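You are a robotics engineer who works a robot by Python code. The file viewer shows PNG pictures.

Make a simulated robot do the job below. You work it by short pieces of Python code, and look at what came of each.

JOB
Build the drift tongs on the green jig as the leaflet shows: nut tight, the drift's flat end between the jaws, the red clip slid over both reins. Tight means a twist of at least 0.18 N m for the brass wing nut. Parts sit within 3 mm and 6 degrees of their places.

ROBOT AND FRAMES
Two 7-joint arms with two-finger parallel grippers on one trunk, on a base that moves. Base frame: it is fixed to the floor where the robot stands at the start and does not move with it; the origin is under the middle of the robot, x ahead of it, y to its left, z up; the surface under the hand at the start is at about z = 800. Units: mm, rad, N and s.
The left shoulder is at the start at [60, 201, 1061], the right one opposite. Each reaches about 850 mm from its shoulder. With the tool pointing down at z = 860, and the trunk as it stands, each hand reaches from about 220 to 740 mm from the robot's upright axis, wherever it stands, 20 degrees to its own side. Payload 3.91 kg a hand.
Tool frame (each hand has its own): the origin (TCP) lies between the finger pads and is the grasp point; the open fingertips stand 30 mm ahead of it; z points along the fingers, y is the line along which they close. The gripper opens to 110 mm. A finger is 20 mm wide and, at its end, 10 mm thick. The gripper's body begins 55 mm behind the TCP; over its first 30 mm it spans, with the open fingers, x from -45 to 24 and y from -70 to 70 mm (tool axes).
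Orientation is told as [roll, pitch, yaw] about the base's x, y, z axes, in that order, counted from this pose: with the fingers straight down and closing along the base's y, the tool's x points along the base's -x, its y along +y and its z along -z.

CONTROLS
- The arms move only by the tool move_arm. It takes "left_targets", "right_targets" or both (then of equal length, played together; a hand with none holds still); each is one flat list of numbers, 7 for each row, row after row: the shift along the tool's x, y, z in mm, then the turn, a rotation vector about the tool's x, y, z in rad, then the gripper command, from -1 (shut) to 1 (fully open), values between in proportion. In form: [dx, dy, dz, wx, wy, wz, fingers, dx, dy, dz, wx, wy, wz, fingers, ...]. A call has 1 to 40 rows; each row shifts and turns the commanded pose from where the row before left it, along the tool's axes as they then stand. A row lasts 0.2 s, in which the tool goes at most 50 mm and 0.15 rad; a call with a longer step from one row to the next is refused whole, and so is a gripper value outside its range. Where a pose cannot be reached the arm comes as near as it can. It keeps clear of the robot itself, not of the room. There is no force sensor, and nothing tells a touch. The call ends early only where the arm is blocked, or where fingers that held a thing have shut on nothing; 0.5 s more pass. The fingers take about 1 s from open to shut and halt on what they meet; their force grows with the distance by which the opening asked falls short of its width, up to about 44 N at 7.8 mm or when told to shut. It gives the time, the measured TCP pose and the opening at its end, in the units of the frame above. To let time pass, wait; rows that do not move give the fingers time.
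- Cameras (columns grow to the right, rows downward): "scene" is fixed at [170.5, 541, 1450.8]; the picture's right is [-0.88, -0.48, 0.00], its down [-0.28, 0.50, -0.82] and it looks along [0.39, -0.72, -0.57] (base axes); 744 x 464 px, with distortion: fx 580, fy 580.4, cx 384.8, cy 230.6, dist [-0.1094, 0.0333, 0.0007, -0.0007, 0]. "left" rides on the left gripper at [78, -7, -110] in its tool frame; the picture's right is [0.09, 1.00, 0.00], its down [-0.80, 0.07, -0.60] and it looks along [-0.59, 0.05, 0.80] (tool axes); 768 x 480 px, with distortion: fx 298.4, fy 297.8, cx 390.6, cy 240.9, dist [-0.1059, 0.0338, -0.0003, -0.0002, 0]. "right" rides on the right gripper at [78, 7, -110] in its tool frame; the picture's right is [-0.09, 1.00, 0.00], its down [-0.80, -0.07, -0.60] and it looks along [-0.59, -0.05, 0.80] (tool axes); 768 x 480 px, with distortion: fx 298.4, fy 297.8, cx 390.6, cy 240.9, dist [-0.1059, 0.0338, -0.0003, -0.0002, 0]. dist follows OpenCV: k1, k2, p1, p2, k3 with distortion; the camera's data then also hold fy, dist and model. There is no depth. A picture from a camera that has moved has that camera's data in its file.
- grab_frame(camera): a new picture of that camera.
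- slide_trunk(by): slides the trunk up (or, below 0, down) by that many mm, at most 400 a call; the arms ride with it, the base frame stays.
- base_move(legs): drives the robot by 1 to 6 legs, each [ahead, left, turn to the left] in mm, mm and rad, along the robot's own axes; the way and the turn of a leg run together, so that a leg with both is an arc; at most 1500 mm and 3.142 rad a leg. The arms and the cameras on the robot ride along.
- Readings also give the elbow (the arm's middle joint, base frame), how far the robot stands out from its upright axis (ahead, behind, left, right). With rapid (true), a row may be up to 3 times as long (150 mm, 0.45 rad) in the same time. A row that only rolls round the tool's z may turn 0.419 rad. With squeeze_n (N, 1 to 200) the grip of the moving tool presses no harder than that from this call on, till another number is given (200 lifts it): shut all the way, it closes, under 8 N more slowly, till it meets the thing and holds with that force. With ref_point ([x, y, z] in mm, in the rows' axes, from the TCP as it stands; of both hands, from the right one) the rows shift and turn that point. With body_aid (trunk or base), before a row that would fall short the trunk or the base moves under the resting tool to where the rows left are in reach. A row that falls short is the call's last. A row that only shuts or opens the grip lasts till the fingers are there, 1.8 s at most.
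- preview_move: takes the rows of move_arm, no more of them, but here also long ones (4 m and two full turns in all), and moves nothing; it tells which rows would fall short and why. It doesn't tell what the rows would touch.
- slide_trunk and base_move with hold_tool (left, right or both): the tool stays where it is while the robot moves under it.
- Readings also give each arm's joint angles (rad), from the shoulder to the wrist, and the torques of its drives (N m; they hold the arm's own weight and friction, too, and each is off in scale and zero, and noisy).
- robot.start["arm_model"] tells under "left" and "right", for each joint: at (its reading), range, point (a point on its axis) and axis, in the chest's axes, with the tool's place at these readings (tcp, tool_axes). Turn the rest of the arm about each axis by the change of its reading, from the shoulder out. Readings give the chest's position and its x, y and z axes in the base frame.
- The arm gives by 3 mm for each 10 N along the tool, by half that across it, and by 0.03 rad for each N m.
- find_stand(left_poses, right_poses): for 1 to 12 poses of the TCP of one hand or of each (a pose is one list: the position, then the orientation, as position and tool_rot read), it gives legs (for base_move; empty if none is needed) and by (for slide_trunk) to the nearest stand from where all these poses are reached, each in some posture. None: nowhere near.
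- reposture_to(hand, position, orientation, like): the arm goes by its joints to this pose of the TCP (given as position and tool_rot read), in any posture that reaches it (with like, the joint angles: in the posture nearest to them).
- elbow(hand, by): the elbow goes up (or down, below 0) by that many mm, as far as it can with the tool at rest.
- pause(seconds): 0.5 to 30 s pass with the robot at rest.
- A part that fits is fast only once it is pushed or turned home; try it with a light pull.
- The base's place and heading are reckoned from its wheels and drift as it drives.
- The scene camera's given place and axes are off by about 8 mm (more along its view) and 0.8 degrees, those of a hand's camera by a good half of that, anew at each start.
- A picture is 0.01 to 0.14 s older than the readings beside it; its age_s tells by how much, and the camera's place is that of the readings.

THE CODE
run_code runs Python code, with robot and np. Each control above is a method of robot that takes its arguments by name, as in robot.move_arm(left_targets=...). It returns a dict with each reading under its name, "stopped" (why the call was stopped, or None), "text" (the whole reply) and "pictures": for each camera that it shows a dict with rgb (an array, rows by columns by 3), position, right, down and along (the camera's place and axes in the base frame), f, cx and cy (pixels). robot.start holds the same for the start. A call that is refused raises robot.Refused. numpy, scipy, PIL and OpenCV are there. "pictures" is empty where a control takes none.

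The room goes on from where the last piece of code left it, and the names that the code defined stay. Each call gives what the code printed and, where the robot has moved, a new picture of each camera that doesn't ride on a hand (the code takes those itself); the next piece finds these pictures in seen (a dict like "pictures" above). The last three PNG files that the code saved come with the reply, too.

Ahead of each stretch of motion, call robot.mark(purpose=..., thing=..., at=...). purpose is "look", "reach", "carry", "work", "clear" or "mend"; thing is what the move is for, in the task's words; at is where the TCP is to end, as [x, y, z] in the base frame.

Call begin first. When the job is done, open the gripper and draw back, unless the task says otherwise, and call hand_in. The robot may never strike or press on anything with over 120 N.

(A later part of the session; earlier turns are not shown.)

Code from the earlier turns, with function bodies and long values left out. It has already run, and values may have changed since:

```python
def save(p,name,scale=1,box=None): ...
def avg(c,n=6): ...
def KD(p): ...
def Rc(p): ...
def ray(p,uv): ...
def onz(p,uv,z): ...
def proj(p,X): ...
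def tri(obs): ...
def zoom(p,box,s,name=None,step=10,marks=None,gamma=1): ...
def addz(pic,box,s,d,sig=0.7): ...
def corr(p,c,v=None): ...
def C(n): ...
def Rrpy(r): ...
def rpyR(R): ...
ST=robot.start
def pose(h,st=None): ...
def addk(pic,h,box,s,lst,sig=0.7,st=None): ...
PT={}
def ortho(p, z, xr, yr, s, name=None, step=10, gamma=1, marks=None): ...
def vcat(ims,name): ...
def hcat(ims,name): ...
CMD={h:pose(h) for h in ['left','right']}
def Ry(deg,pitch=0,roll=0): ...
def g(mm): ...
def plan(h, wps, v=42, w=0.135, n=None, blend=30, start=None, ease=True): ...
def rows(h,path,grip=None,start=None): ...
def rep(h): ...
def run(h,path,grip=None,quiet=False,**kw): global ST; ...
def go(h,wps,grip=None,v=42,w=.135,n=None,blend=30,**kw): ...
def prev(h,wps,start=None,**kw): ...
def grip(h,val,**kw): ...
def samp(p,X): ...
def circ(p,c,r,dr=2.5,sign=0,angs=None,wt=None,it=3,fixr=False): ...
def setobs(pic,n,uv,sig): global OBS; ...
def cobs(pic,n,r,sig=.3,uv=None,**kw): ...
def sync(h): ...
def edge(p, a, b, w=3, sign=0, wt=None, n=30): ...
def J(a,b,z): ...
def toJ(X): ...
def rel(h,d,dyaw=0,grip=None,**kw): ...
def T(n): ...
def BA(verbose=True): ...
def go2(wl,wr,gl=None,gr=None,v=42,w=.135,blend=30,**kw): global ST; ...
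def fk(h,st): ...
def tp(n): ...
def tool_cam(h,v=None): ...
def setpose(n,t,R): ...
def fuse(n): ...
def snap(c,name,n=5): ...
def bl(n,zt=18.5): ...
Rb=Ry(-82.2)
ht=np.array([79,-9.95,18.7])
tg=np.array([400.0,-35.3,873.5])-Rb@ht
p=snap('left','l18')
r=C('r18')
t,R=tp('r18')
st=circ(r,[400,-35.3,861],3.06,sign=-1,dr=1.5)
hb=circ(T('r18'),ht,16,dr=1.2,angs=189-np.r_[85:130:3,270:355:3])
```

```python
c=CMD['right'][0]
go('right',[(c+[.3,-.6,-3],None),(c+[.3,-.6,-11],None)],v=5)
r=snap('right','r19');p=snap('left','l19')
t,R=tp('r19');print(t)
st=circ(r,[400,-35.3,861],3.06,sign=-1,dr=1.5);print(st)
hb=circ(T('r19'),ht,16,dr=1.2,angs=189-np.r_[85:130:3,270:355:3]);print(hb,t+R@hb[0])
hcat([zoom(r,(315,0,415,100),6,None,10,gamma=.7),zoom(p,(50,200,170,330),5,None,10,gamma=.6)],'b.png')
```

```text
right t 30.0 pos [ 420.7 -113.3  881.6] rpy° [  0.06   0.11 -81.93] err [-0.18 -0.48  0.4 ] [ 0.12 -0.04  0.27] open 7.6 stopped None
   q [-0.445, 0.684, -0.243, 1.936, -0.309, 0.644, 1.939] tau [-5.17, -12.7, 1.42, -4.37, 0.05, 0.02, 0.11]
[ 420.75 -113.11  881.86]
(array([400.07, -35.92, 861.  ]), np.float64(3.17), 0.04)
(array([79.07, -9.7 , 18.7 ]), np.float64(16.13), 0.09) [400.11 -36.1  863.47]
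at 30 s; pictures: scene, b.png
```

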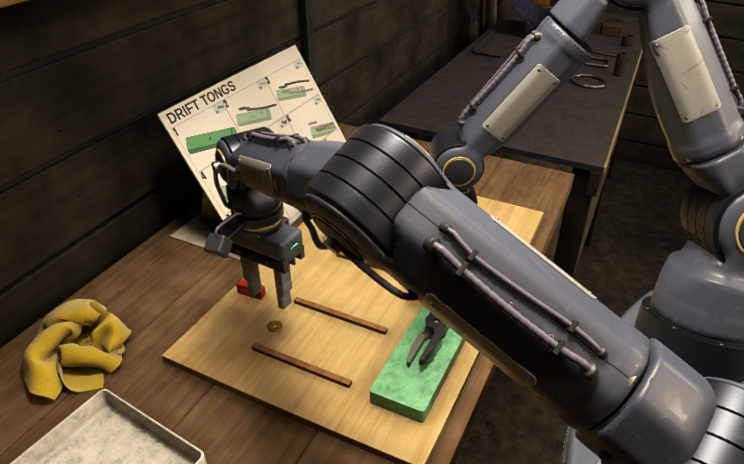

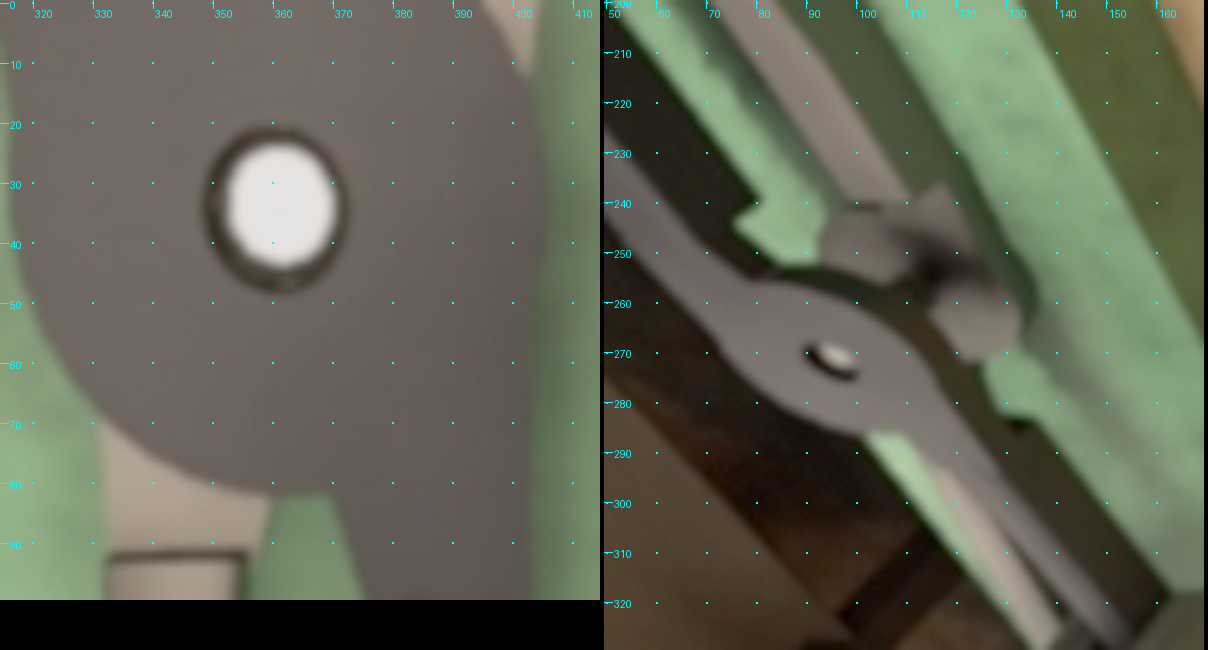

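```python
rel('right',[0,0,-12.3],v=4)
r=snap('right','r20');p=snap('left','l20')
t,R=tp('r20');print(t)
st=circ(r,[400,-35.3,861],3.06,sign=-1,dr=1.5);print(st)
hb=circ(T('r20'),ht,16,dr=1.2,angs=189-np.r_[85:130:3,270:355:3]);print(hb,t+R@hb[0])
hcat([zoom(r,(260,0,500,310),2,None,20,gamma=.7),zoom(p,(30,150,200,370),4,None,10,gamma=.6)],'b.png')
```

```text
right t 31.8 pos [ 420.  -111.4  868.6] rpy° [  0.06   0.   -81.93] err [-0.88  1.42 -0.3 ] [ 0.01 -0.06  0.27] open 7.6 stopped None
   q [-0.44, 0.717, -0.248, 1.936, -0.311, 0.609, 1.941] tau [-3.29, -10.91, 0.54, -3.44, -0.04, -0.08, -0.01]
[ 420.73 -111.26  869.15]
(array([399.98, -34.65, 861.  ]), np.float64(3.12), 0.02)
(array([79.09, -9.63, 18.7 ]), np.float64(16.14), 0.11) [400.17 -34.26 850.55]
at 32 s; pictures: scene, b.png
```

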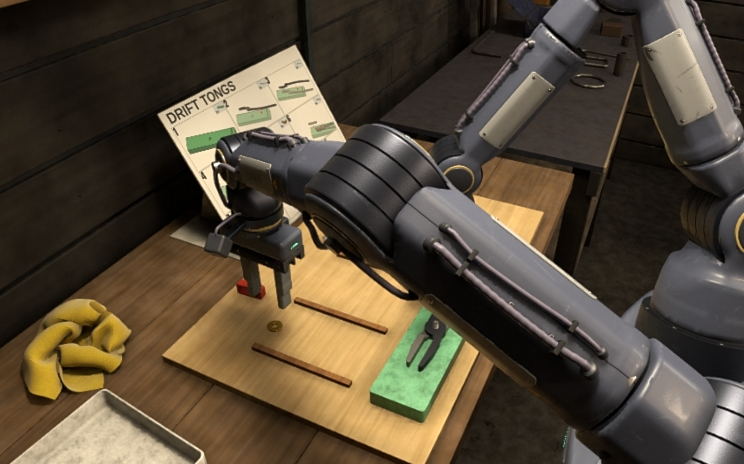

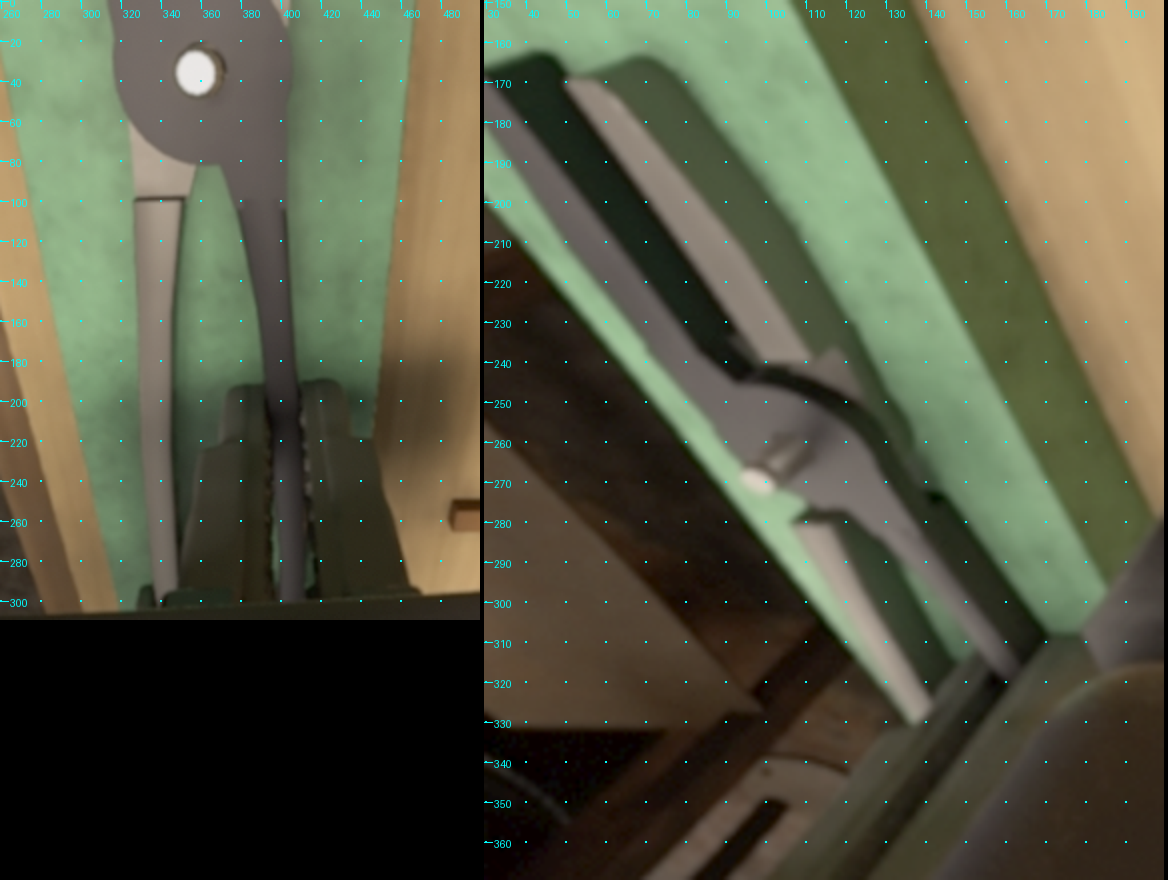

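```python
robot.mark(purpose='clear',thing='black tong half',at=[420,-112,925])
grip('right',g(22))
rel('right',[0,0,55],v=30)
r=snap('right','r21');p=snap('left','l21')
save(r,'a.png',2)
print(circ(r,[400,-35.3,861],3.06,sign=-1,dr=1.5))
ortho(r,849,(350,460),(-230,-20),6,'b.png',10,.7)
```

```text
right t 32.6 pos [ 422.  -111.4  869.7] rpy° [  0.17   0.11 -82.05] err [1.12 1.42 0.8 ] [ 0.14 -0.15  0.15] open 21.5 stopped None
   q [-0.438, 0.717, -0.248, 1.932, -0.311, 0.611, 1.939] tau [-3.79, -10.33, 0.51, -1.16, -0.01, 0.45, 0.1]
right t 33.5 pos [ 420.5 -112.1  923.4] rpy° [  0.     0.11 -81.99] err [-0.38  0.72 -0.5 ] [0.11 0.02 0.21] open 21.8 stopped None
   q [-0.483, 0.588, -0.243, 1.913, -0.291, 0.77, 1.925] tau [-3.58, -10.47, 1.26, -4.34, 0.04, -0.05, 0.01]
(array([399.89, -35.76, 861.  ]), np.float64(3.14), 0.05)
at 33 s; pictures: scene, a.png, b.png
```

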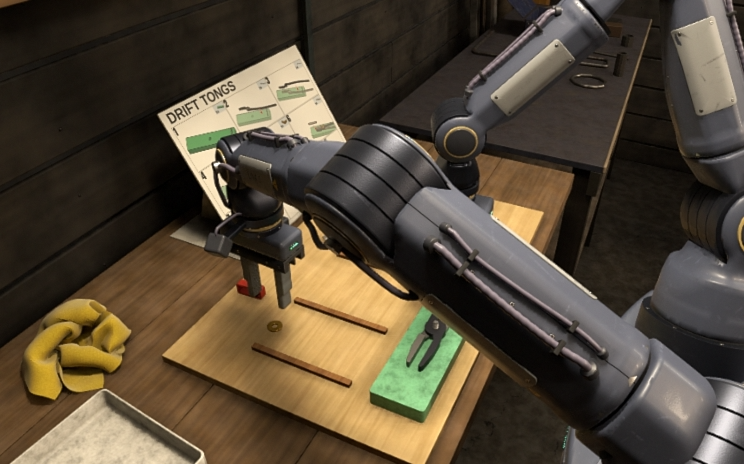

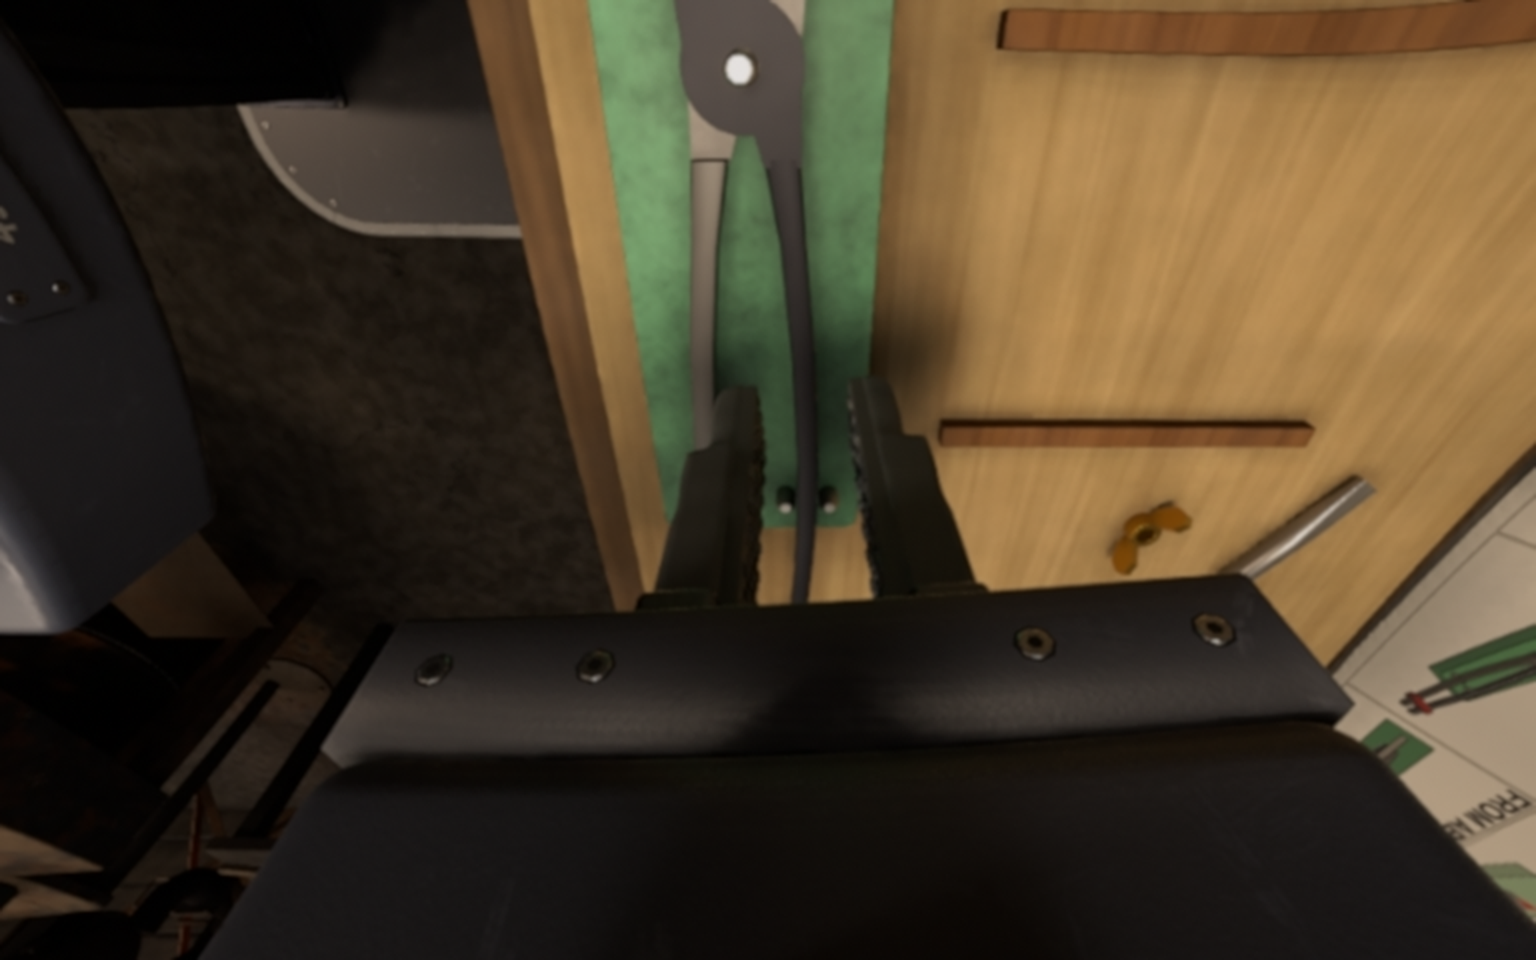

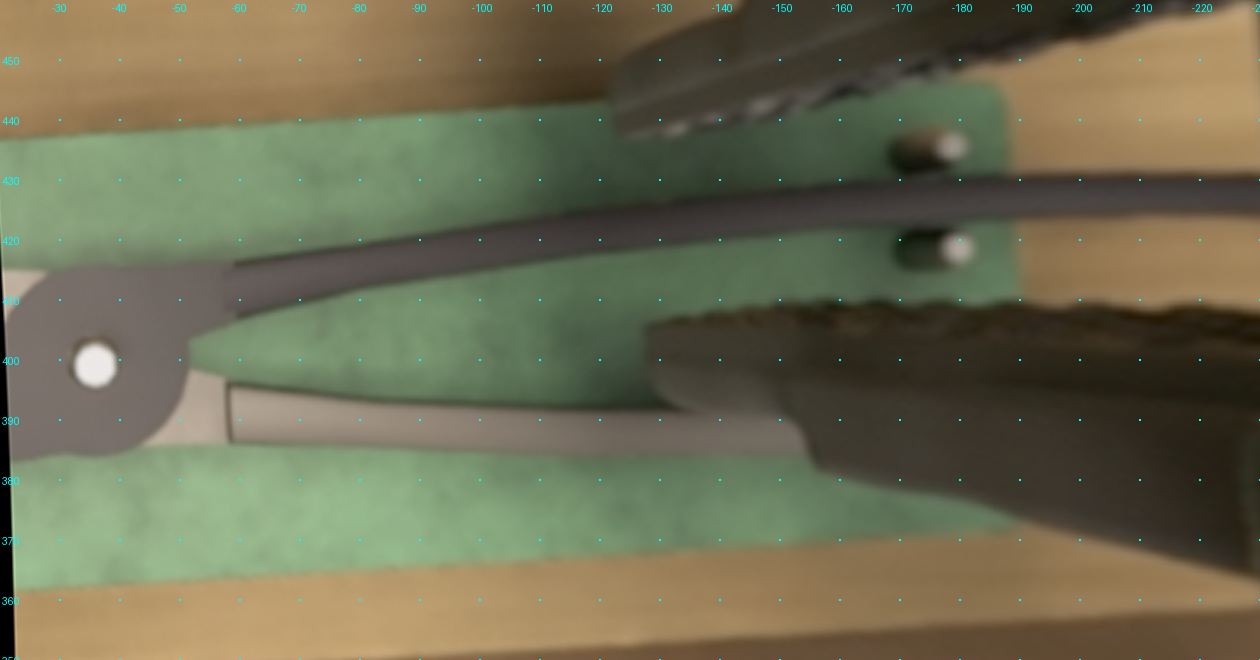

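```python
robot.mark(purpose='reach',thing='brass washer (left hand); wing nut (right hand)',at=[631,52,845])
go2([((631.6,52.3,853),Ry(-90))],[((593.3,-209,923),Ry(-31.5)),((593.3,-209,895),None)],g(38),g(56),v=36)
r=snap('right','r22');p=snap('left','l22')
print(tp('l22')[0],tp('r22')[0])
print(circ(p,PT['washer'],12.5,sign=1,wt=[0,0,1]),circ(p,PT['washer'],4.4,dr=1.5,sign=-1,wt=[0,0,1]))
save(r,'a.png',2);zoom(p,(320,140,490,270),7,'b.png',10,gamma=.6)
```

```text
left t 36.4 pos [630.   52.8 853.2] rpy° [  0.     0.06 -89.9 ] err [-1.6  0.5  0.2] [0.06 0.   0.1 ] open 37.8 stopped None
   q [-0.169, 1.234, 0.173, 0.899, -0.553, 1.161, -1.075] tau [-7.34, -18.91, 1.78, -4.12, -0.04, -0.09, 0.12]
right t 36.4 pos [ 593.3 -209.4  895.6] rpy° [  0.06   0.11 -31.68] err [ 0.  -0.4  0.6] [ 0.11  0.07 -0.18] open 55.8 stopped None
   q [-0.014, 0.906, 0.002, 1.227, -0.408, 1.051, 0.782] tau [-6.32, -18.0, 1.84, -4.62, -0.01, -0.11, 0.09]
[629.59  53.6  852.94] [ 593.45 -209.22  895.09]
(array([631.7 ,  52.97, 816.12]), np.float64(12.47), 0.29) (array([631.26,  51.91, 816.12]), np.float64(5.81), 0.64)
at 36 s; pictures: scene, a.png, b.png
```

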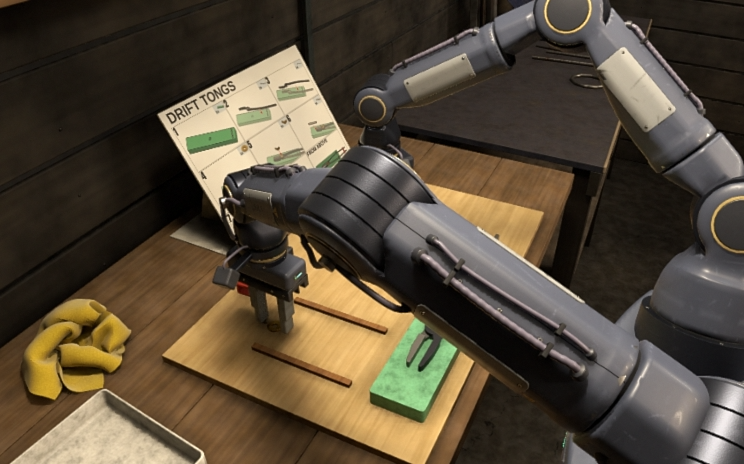

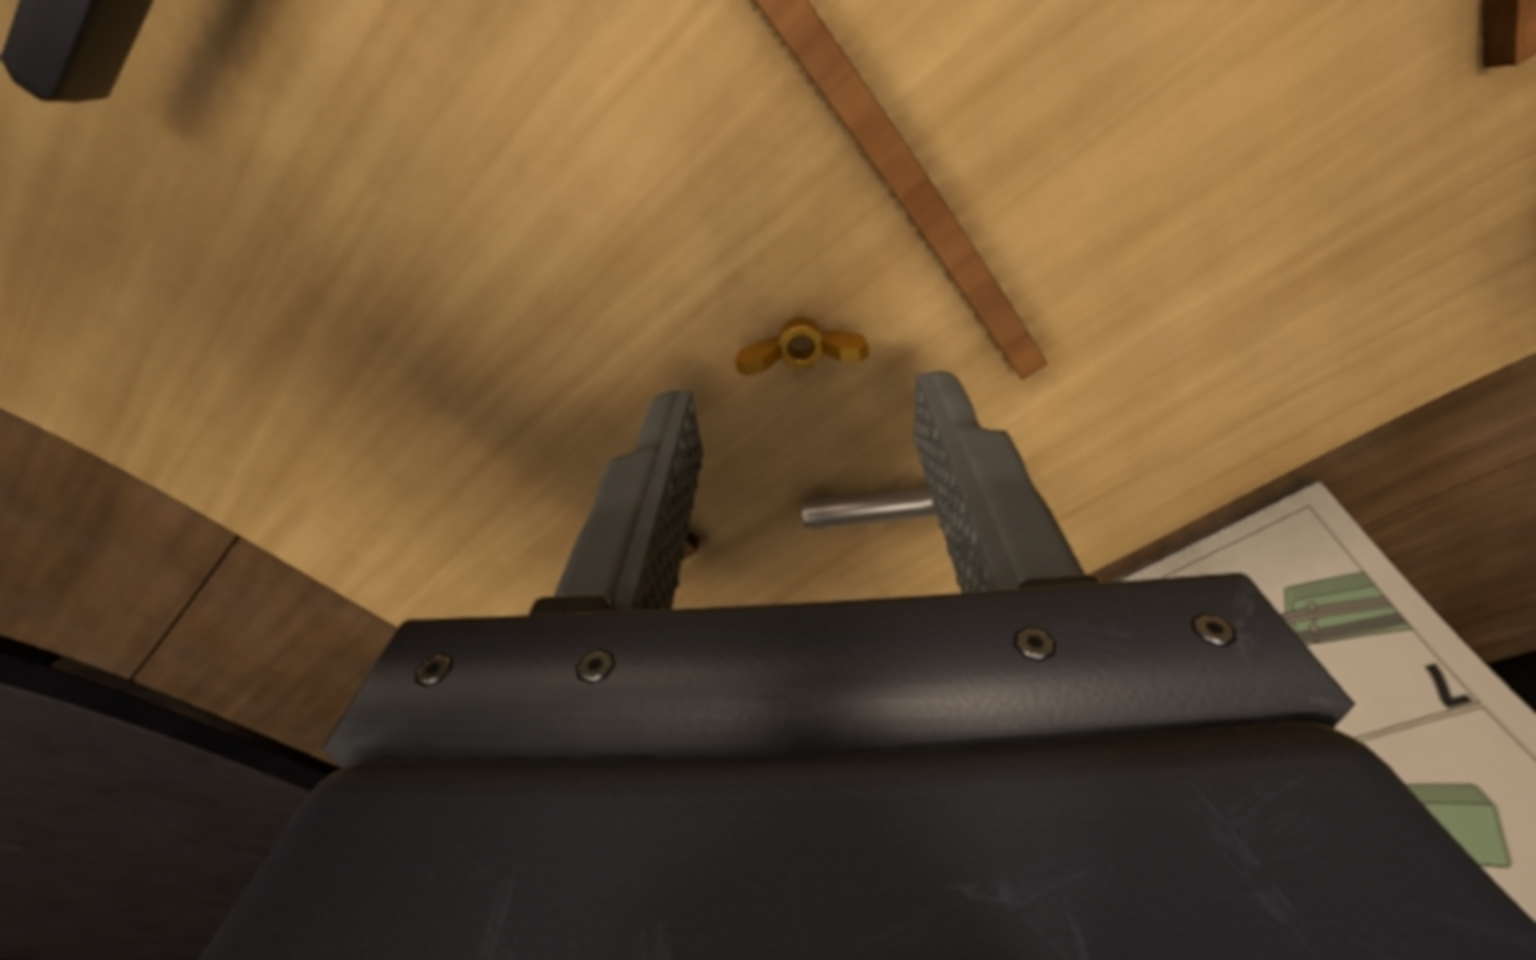

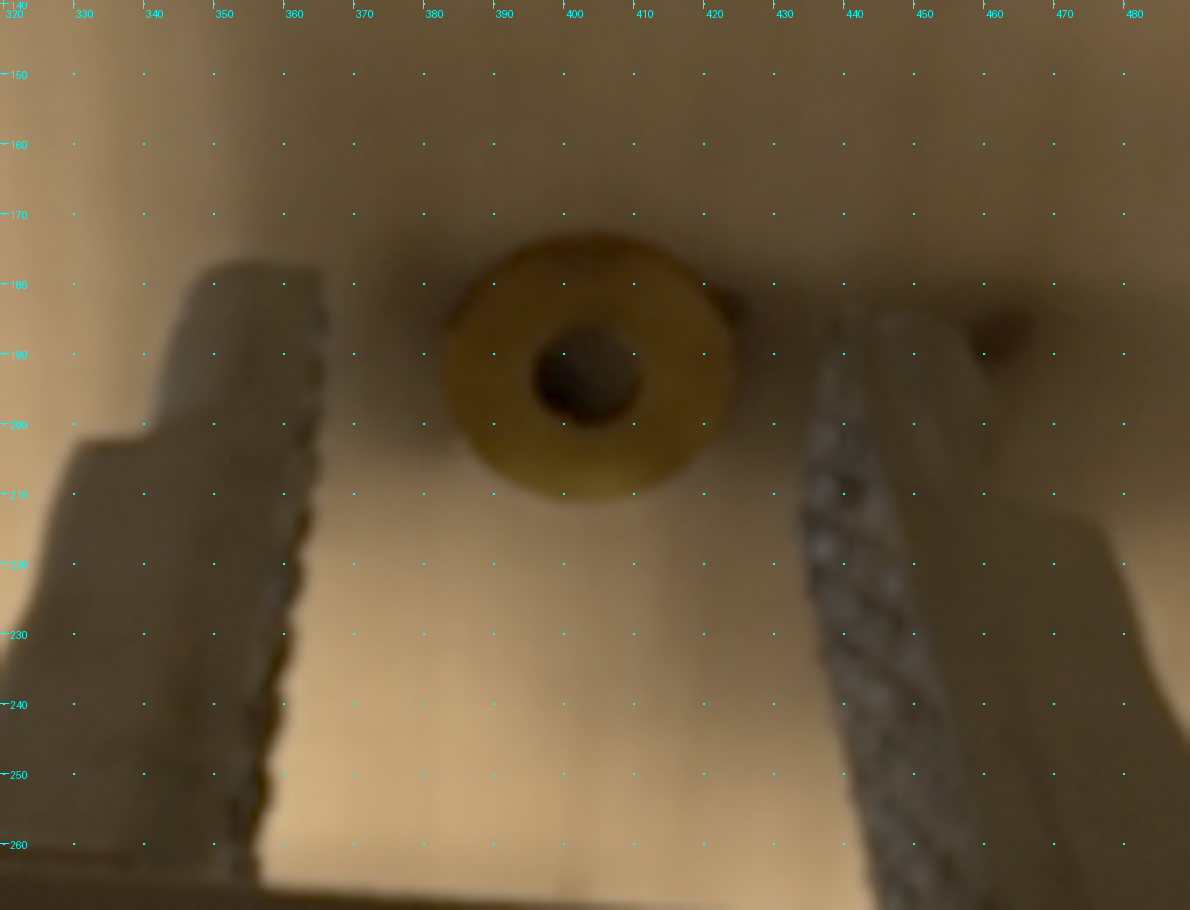

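```python
c=CMD['left'][0]
go('left',[(c+[1.8,-.6,-4],None),(c+[1.8,-.6,-9.4],None)],v=4)
p=snap('left','l23');print(tp('l23')[0])
print(circ(T('l23'),[0,0,28],12.5,sign=1,wt=[-.5,0,1]))
zoom(p,(320,140,490,270),6,'b.png',10,gamma=.5)
```

```text
left t 37.4 pos [631.6  52.1 845.2] rpy° [  0.     0.06 -89.9 ] err [-1.8  0.4  1.6] [0.06 0.   0.1 ] open 37.8 stopped None
   q [-0.166, 1.253, 0.171, 0.883, -0.555, 1.155, -1.079] tau [-6.48, -16.64, 1.25, -3.21, -0.04, -0.12, 0.1]
[631.36  52.81 844.99]
(array([ 0.15, -0.12, 28.  ]), np.float64(12.23), 0.37)
at 37 s; pictures: scene, b.png
```

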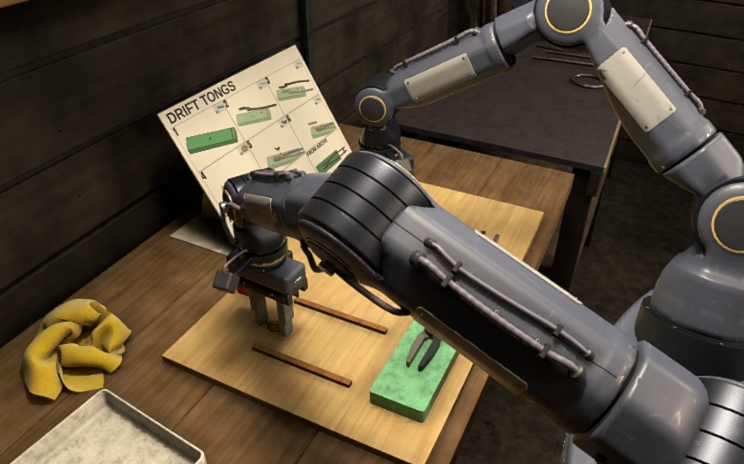

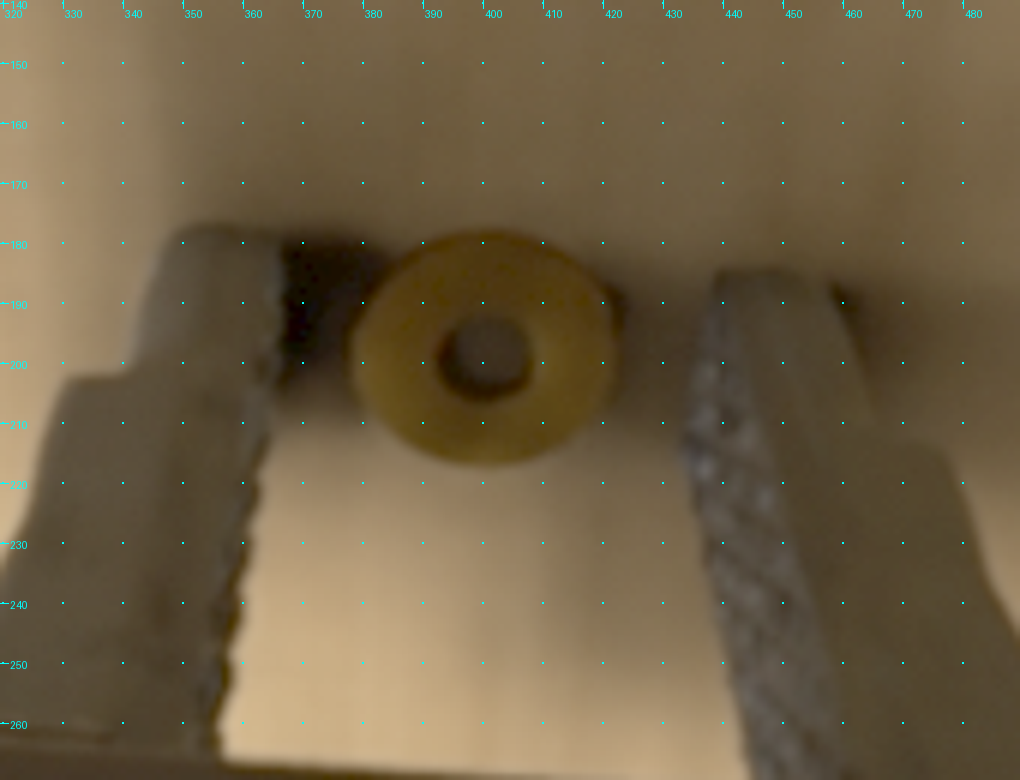

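```python
grip('left',-1,squeeze_n=12)
p=snap('left','l24')
if ST['left_opening']>20:
    robot.mark(purpose='carry',thing='brass washer',at=[400,-35,883])
    rel('left',[0,0,30],v=14)
p=snap('left','l25')
hcat([zoom(C(n),(340,150,470,250),6,None,10,gamma=.6) for n in ['l24','l25']],'b.png')
print(circ(T('l25'),[0,0,29],12.5,sign=1,angs=np.r_[-60:61:5,120:241:5]),circ(T('l25'),[0,0,29],4.3,dr=1.5,sign=-1))
```

```text
left t 39.0 pos [631.5  51.9 845.2] rpy° [  0.     0.06 -89.95] err [-1.9  0.2  1.6] [0.06 0.   0.05] open 23.4 stopped None
   q [-0.166, 1.255, 0.171, 0.881, -0.555, 1.155, -1.079] tau [-6.61, -16.65, 1.05, -2.84, -0.05, -0.06, 0.1]
left t 40.1 pos [631.8  52.3 872.6] rpy° [ -0.06   0.06 -89.95] err [-1.6  0.6 -1. ] [0.06 0.06 0.05] open 23.3 stopped None
   q [-0.18, 1.211, 0.178, 0.88, -0.545, 1.204, -1.082] tau [-6.9, -18.46, 1.59, -4.55, -0.03, 0.0, 0.06]
(array([-0.75,  0.22, 29.  ]), np.float64(11.91), 0.28) (array([-0.22, -0.05, 29.  ]), np.float64(4.29), 0.18)
at 40 s; pictures: scene, b.png
```

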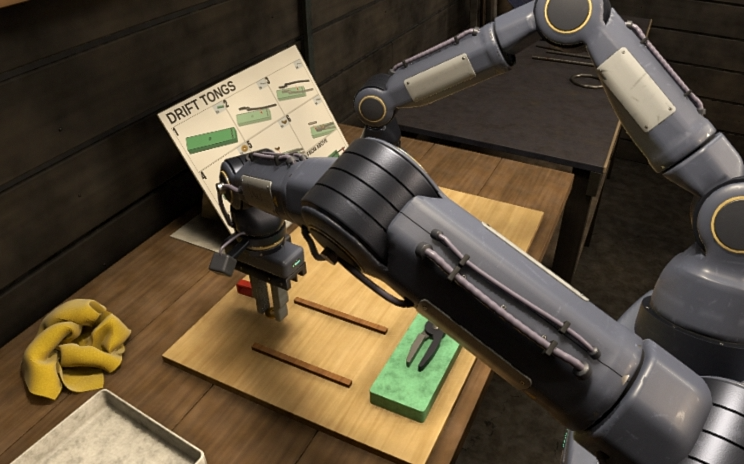

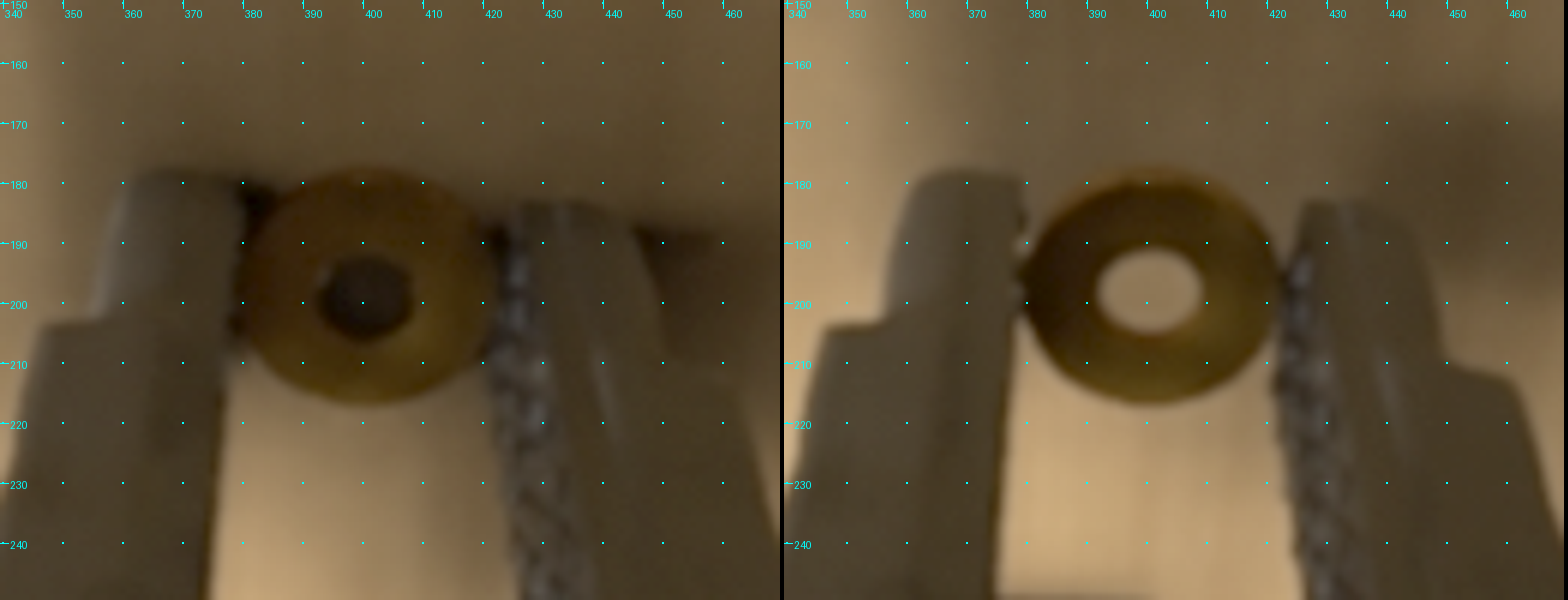

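```python
go('left',[((590,40,925),None),((400,-35.1,925),None)],v=32)
p=snap('left','l26');t,R=tp('l26');print(t)
print(circ(p,[400,-35.3,861],3.06,sign=-1,dr=2));w=circ(T('l26'),[0,0,29],4.3,dr=1.5);print(w,t+R@w[0])
zoom(p,(330,40,490,240),5,'b.png',10,gamma=.6)
```

```text
left t 42.5 pos [397.1 -35.3 922.4] rpy° [  0.     0.17 -89.9 ] err [-2.9 -0.2 -2.6] [0.17 0.   0.1 ] open 23.3 stopped None
   q [-0.494, 0.787, 0.188, 1.756, -0.538, 0.902, -0.527] tau [-4.71, -12.83, 2.02, -3.52, 0.02, 0.0, 0.08]
[397.3  -35.03 923.36]
(array([400.31, -35.11, 861.  ]), np.float64(3.21), 0.49)
(array([-0.86,  0.1 , 29.  ]), np.float64(4.59), 0.08) [397.42 -35.83 894.36]
at 42 s; pictures: scene, b.png
```

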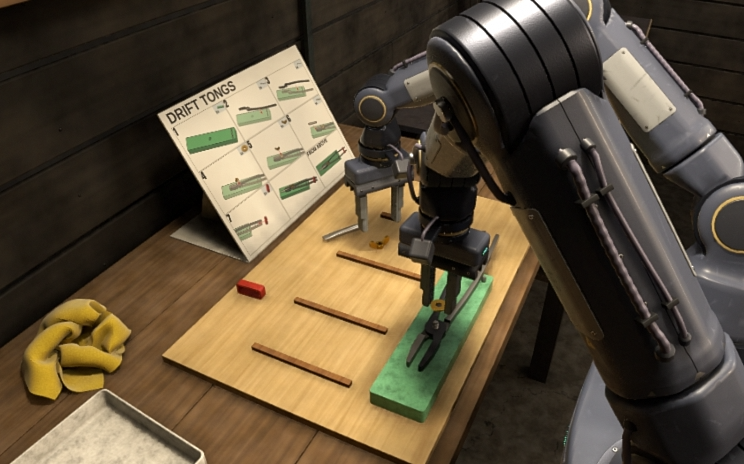

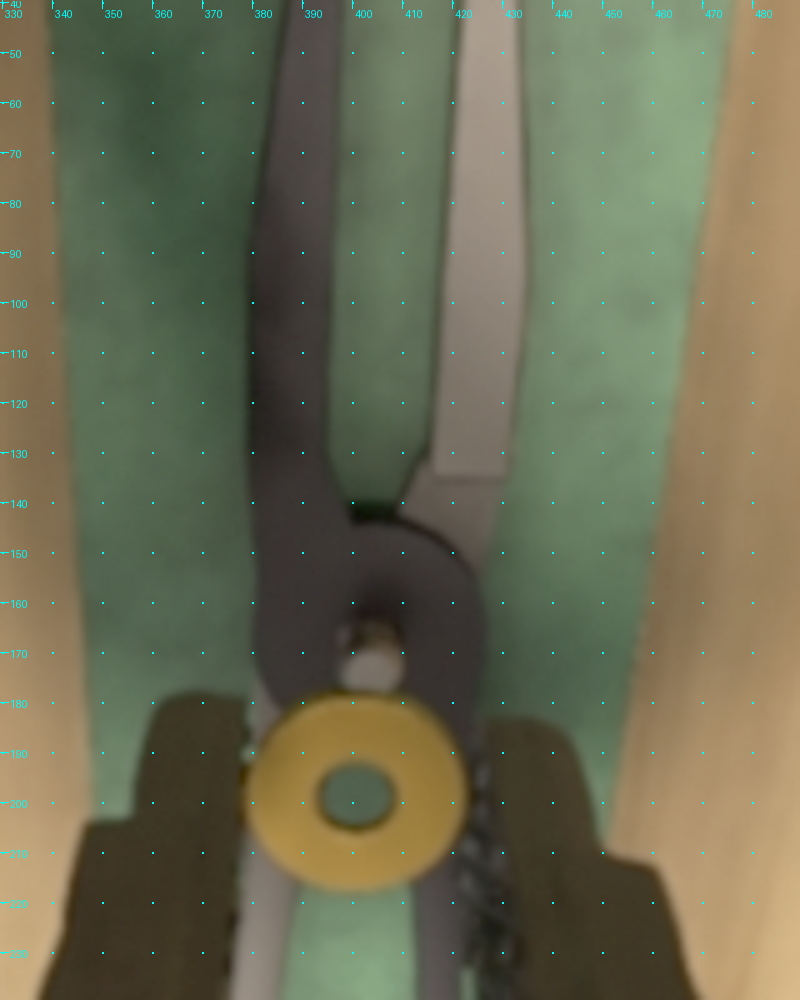

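```python
print(onz(C('l26'),(403.7,174.3),861))
rel('left',[2.6,0.1,-28.5],v=10)
p=snap('left','l27');s=snap('scene','s27');t,R=tp('l27');print(t)
def jigfix(n,a0=-70,a1=-10):
    p=C(n);o=[]
    for b,sg in [(-40,1),(40,-1)]:
        e=edge(p,J(a0,b,840),J(a1,b,840),3,sg,[-1,1,0]);o.append((toJ(e[0])[1],toJ(e[1])[1],e[2]))
    o=np.array(o);print(n,'mid',o.mean(0)[:2],'width',(o[1]-o[0])[:2],o[:,2])
jigfix('l26');jigfix('l27')
w=circ(T('l27'),[0,0,29],4.3,dr=1.5);print(w,t+R@w[0])
ring=lambda c,r:[np.array(c)+[r*np.cos(a),r*np.sin(a),0] for a in np.linspace(0,6.28,24)]
zoom(p,(365,150,440,225),12,'b.png',10,gamma=.6,marks=proj(p,np.array(ring([400.1,-35.2,861],3.1))))
vcat([ortho(C(n),852,(375,425),(-60,30),10,None,5,.6) for n in ['l26','l27']],'a.png')
```

```text
[399.94 -35.51 861.  ]
left t 43.8 pos [401.1 -34.  895. ] rpy° [ -0.06   0.17 -89.95] err [-1.5  1.  -1.5] [0.17 0.06 0.05] open 23.3 stopped None
   q [-0.485, 0.848, 0.164, 1.761, -0.567, 0.834, -0.515] tau [-4.7, -13.2, 1.68, -3.51, -0.01, 0.02, 0.04]
[401.13 -33.96 895.09]
l26 mid [-0.59 -0.46] width [79.19 79.33] [0.11 0.08]
l27 mid [-0.19  0.06] width [79.4 79.3] [0.09 0.09]
(array([-0.9 ,  0.08, 29.  ]), np.float64(4.43), 0.07) [401.18 -34.8  866.08]
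at 44 s; pictures: scene, b.png, a.png
```

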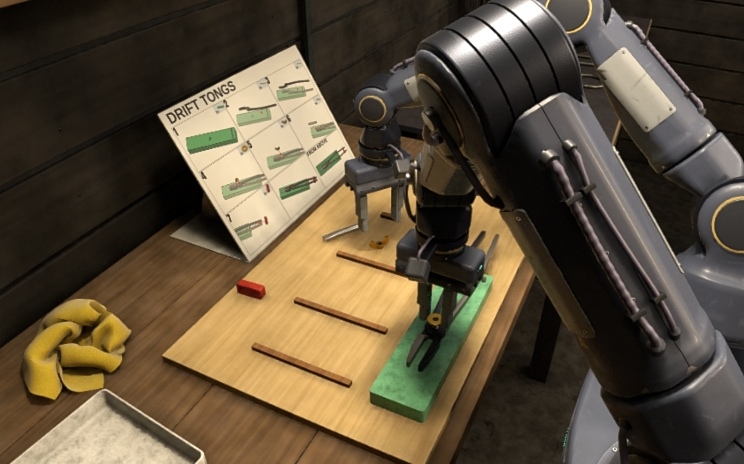

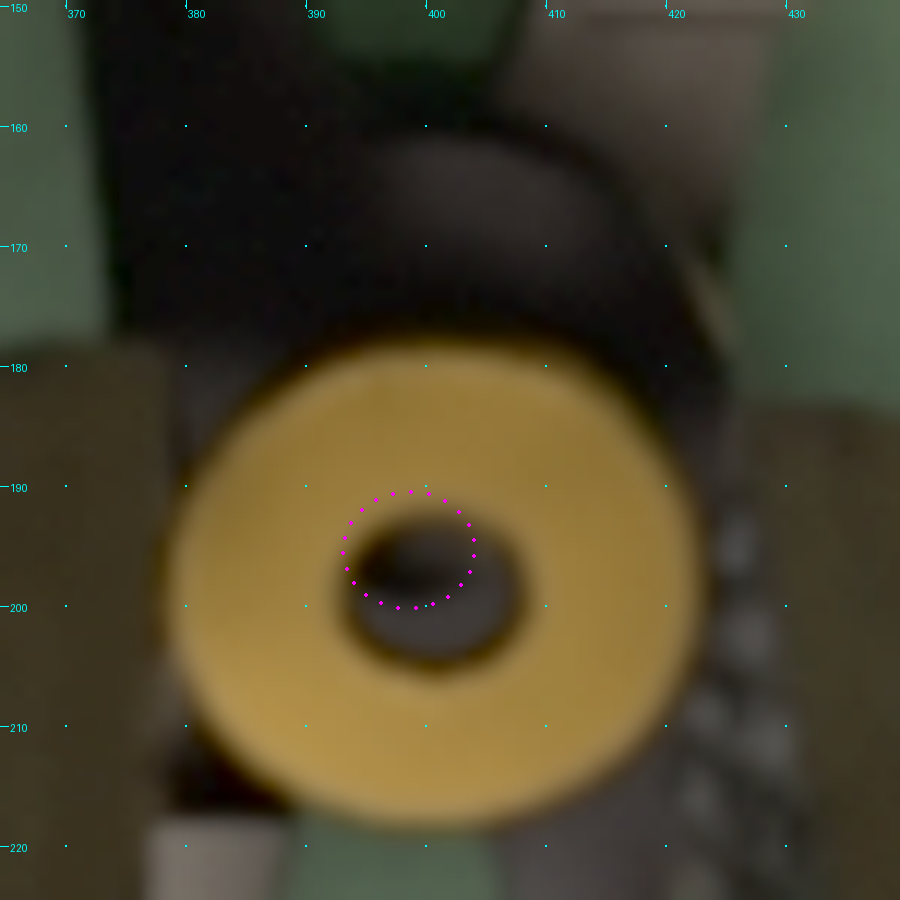

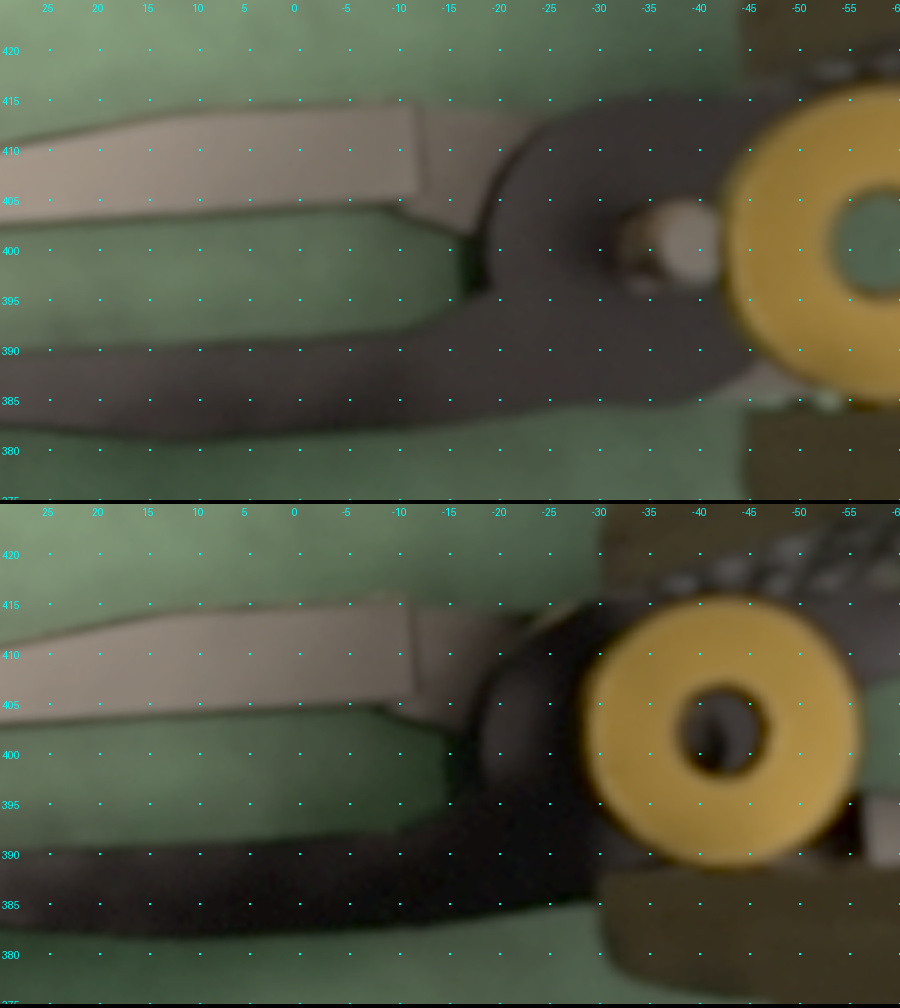

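```python
c=CMD['left'][0]
go('left',[(c+[-.65,-.45,-1.5],None),(c+[-.65,-.45,-7.5],None)],v=3)
p=snap('left','l28');t,R=tp('l28');print(t)
w=circ(T('l28'),[0,0,29],12,dr=1.5);print(w,t+R@w[0]);jigfix('l28')
zoom(p,(365,150,440,225),10,'b.png',10,gamma=.6)
```

```text
left t 44.9 pos [400.5 -35.5 888. ] rpy° [ -0.06   0.06 -89.95] err [-1.45 -0.05 -1.  ] [0.06 0.06 0.05] open 23.3 stopped None
   q [-0.487, 0.864, 0.157, 1.765, -0.574, 0.815, -0.508] tau [-4.52, -13.34, 1.6, -3.4, -0.08, -0.11, 0.03]
[400.62 -35.16 887.59]
(array([-0.86,  0.05, 29.  ]), np.float64(12.17), 0.11) [400.66 -35.98 858.59]
l28 mid [-0.23 -0.02] width [79.32 79.31] [0.07 0.06]
at 45 s; pictures: scene, b.png
```

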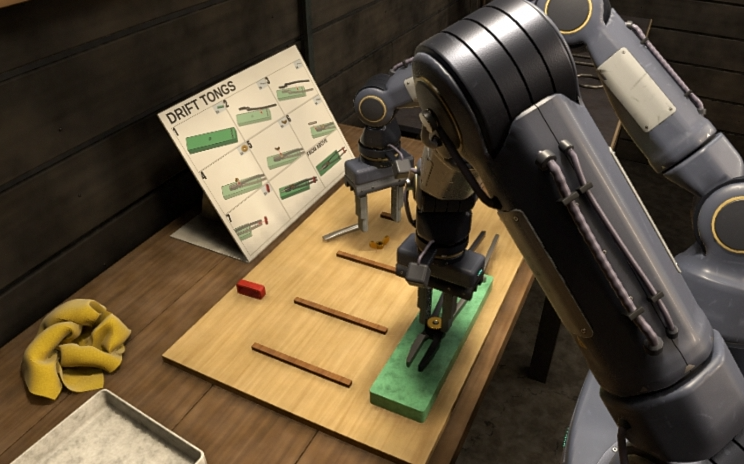

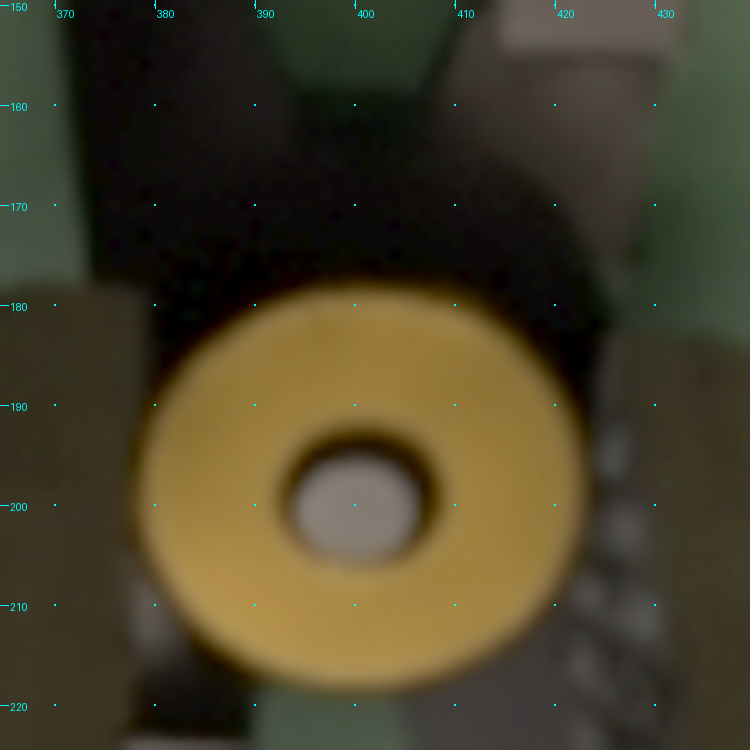

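```python
rel('left',[0,0,-5],v=3)
robot.mark(purpose='clear',thing='brass washer',at=[400,-35,930])
grip('left',g(36),squeeze_n=200)
rel('left',[0,0,45],v=30)
p=snap('left','l29');s=snap('scene','s29')
hcat([zoom(p,(340,0,480,260),3,None,20,gamma=.6),zoom(s,(395,290,475,380),8,None,10,gamma=.7)],'b.png')
hcat([ortho(C(n),838,(660,760),(-30,50),4,None,10,.7) for n in ['s29','l1','l9','r9','r13']],'a.png')
print(robot.find_stand(left_poses=[[710,12,848,0,0,-1.51],[418,-335,865,0,0,-1.51],[415,-280,865,0,0,-1.51]])['text'])
print(robot.find_stand(right_poses=[[710,12,848,0,0,-1.51],[418,-335,865,0,0,-1.51],[415,-280,865,0,0,-1.51]])['text'])
print(robot.find_stand(right_poses=[[658,-232,845,0,0,1.04],[394,60,870,0,0,-1.51]])['text'])
```

```text
left t 45.8 pos [400.9 -34.8 882.6] rpy° [ -0.06   0.17 -89.95] err [-1.05  0.65 -1.4 ] [0.17 0.06 0.05] open 23.3 stopped None
   q [-0.485, 0.874, 0.152, 1.765, -0.579, 0.803, -0.504] tau [-5.26, -13.83, 1.59, -2.62, -0.04, -0.15, 0.18]
left t 46.3 pos [399.7 -35.1 882.8] rpy° [ -0.06   0.17 -89.95] err [-2.25  0.35 -1.2 ] [0.17 0.06 0.05] open 36.1 stopped None
   q [-0.487, 0.874, 0.154, 1.766, -0.579, 0.805, -0.504] tau [-4.82, -13.33, 1.72, -3.12, -0.05, -0.02, 0.12]
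left t 47.2 pos [400.8 -35.9 928.5] rpy° [ -0.06   0.17 -89.95] err [-1.15 -0.45 -0.5 ] [0.17 0.06 0.05] open 36.1 stopped None
   q [-0.49, 0.785, 0.194, 1.742, -0.532, 0.92, -0.539] tau [-4.73, -13.4, 1.86, -3.14, 0.0, -0.05, 0.12]
legs: [[150.0, -150.0, 0.0], [0.0, 0.0, -0.262]]
by: -200.0
legs: [[0.0, 0.0, 1.047]]
by: 0.0
legs: [[75.0, 0.0, 0.0]]
by: 0.0
at 47 s; pictures: scene, b.png, a.png
```

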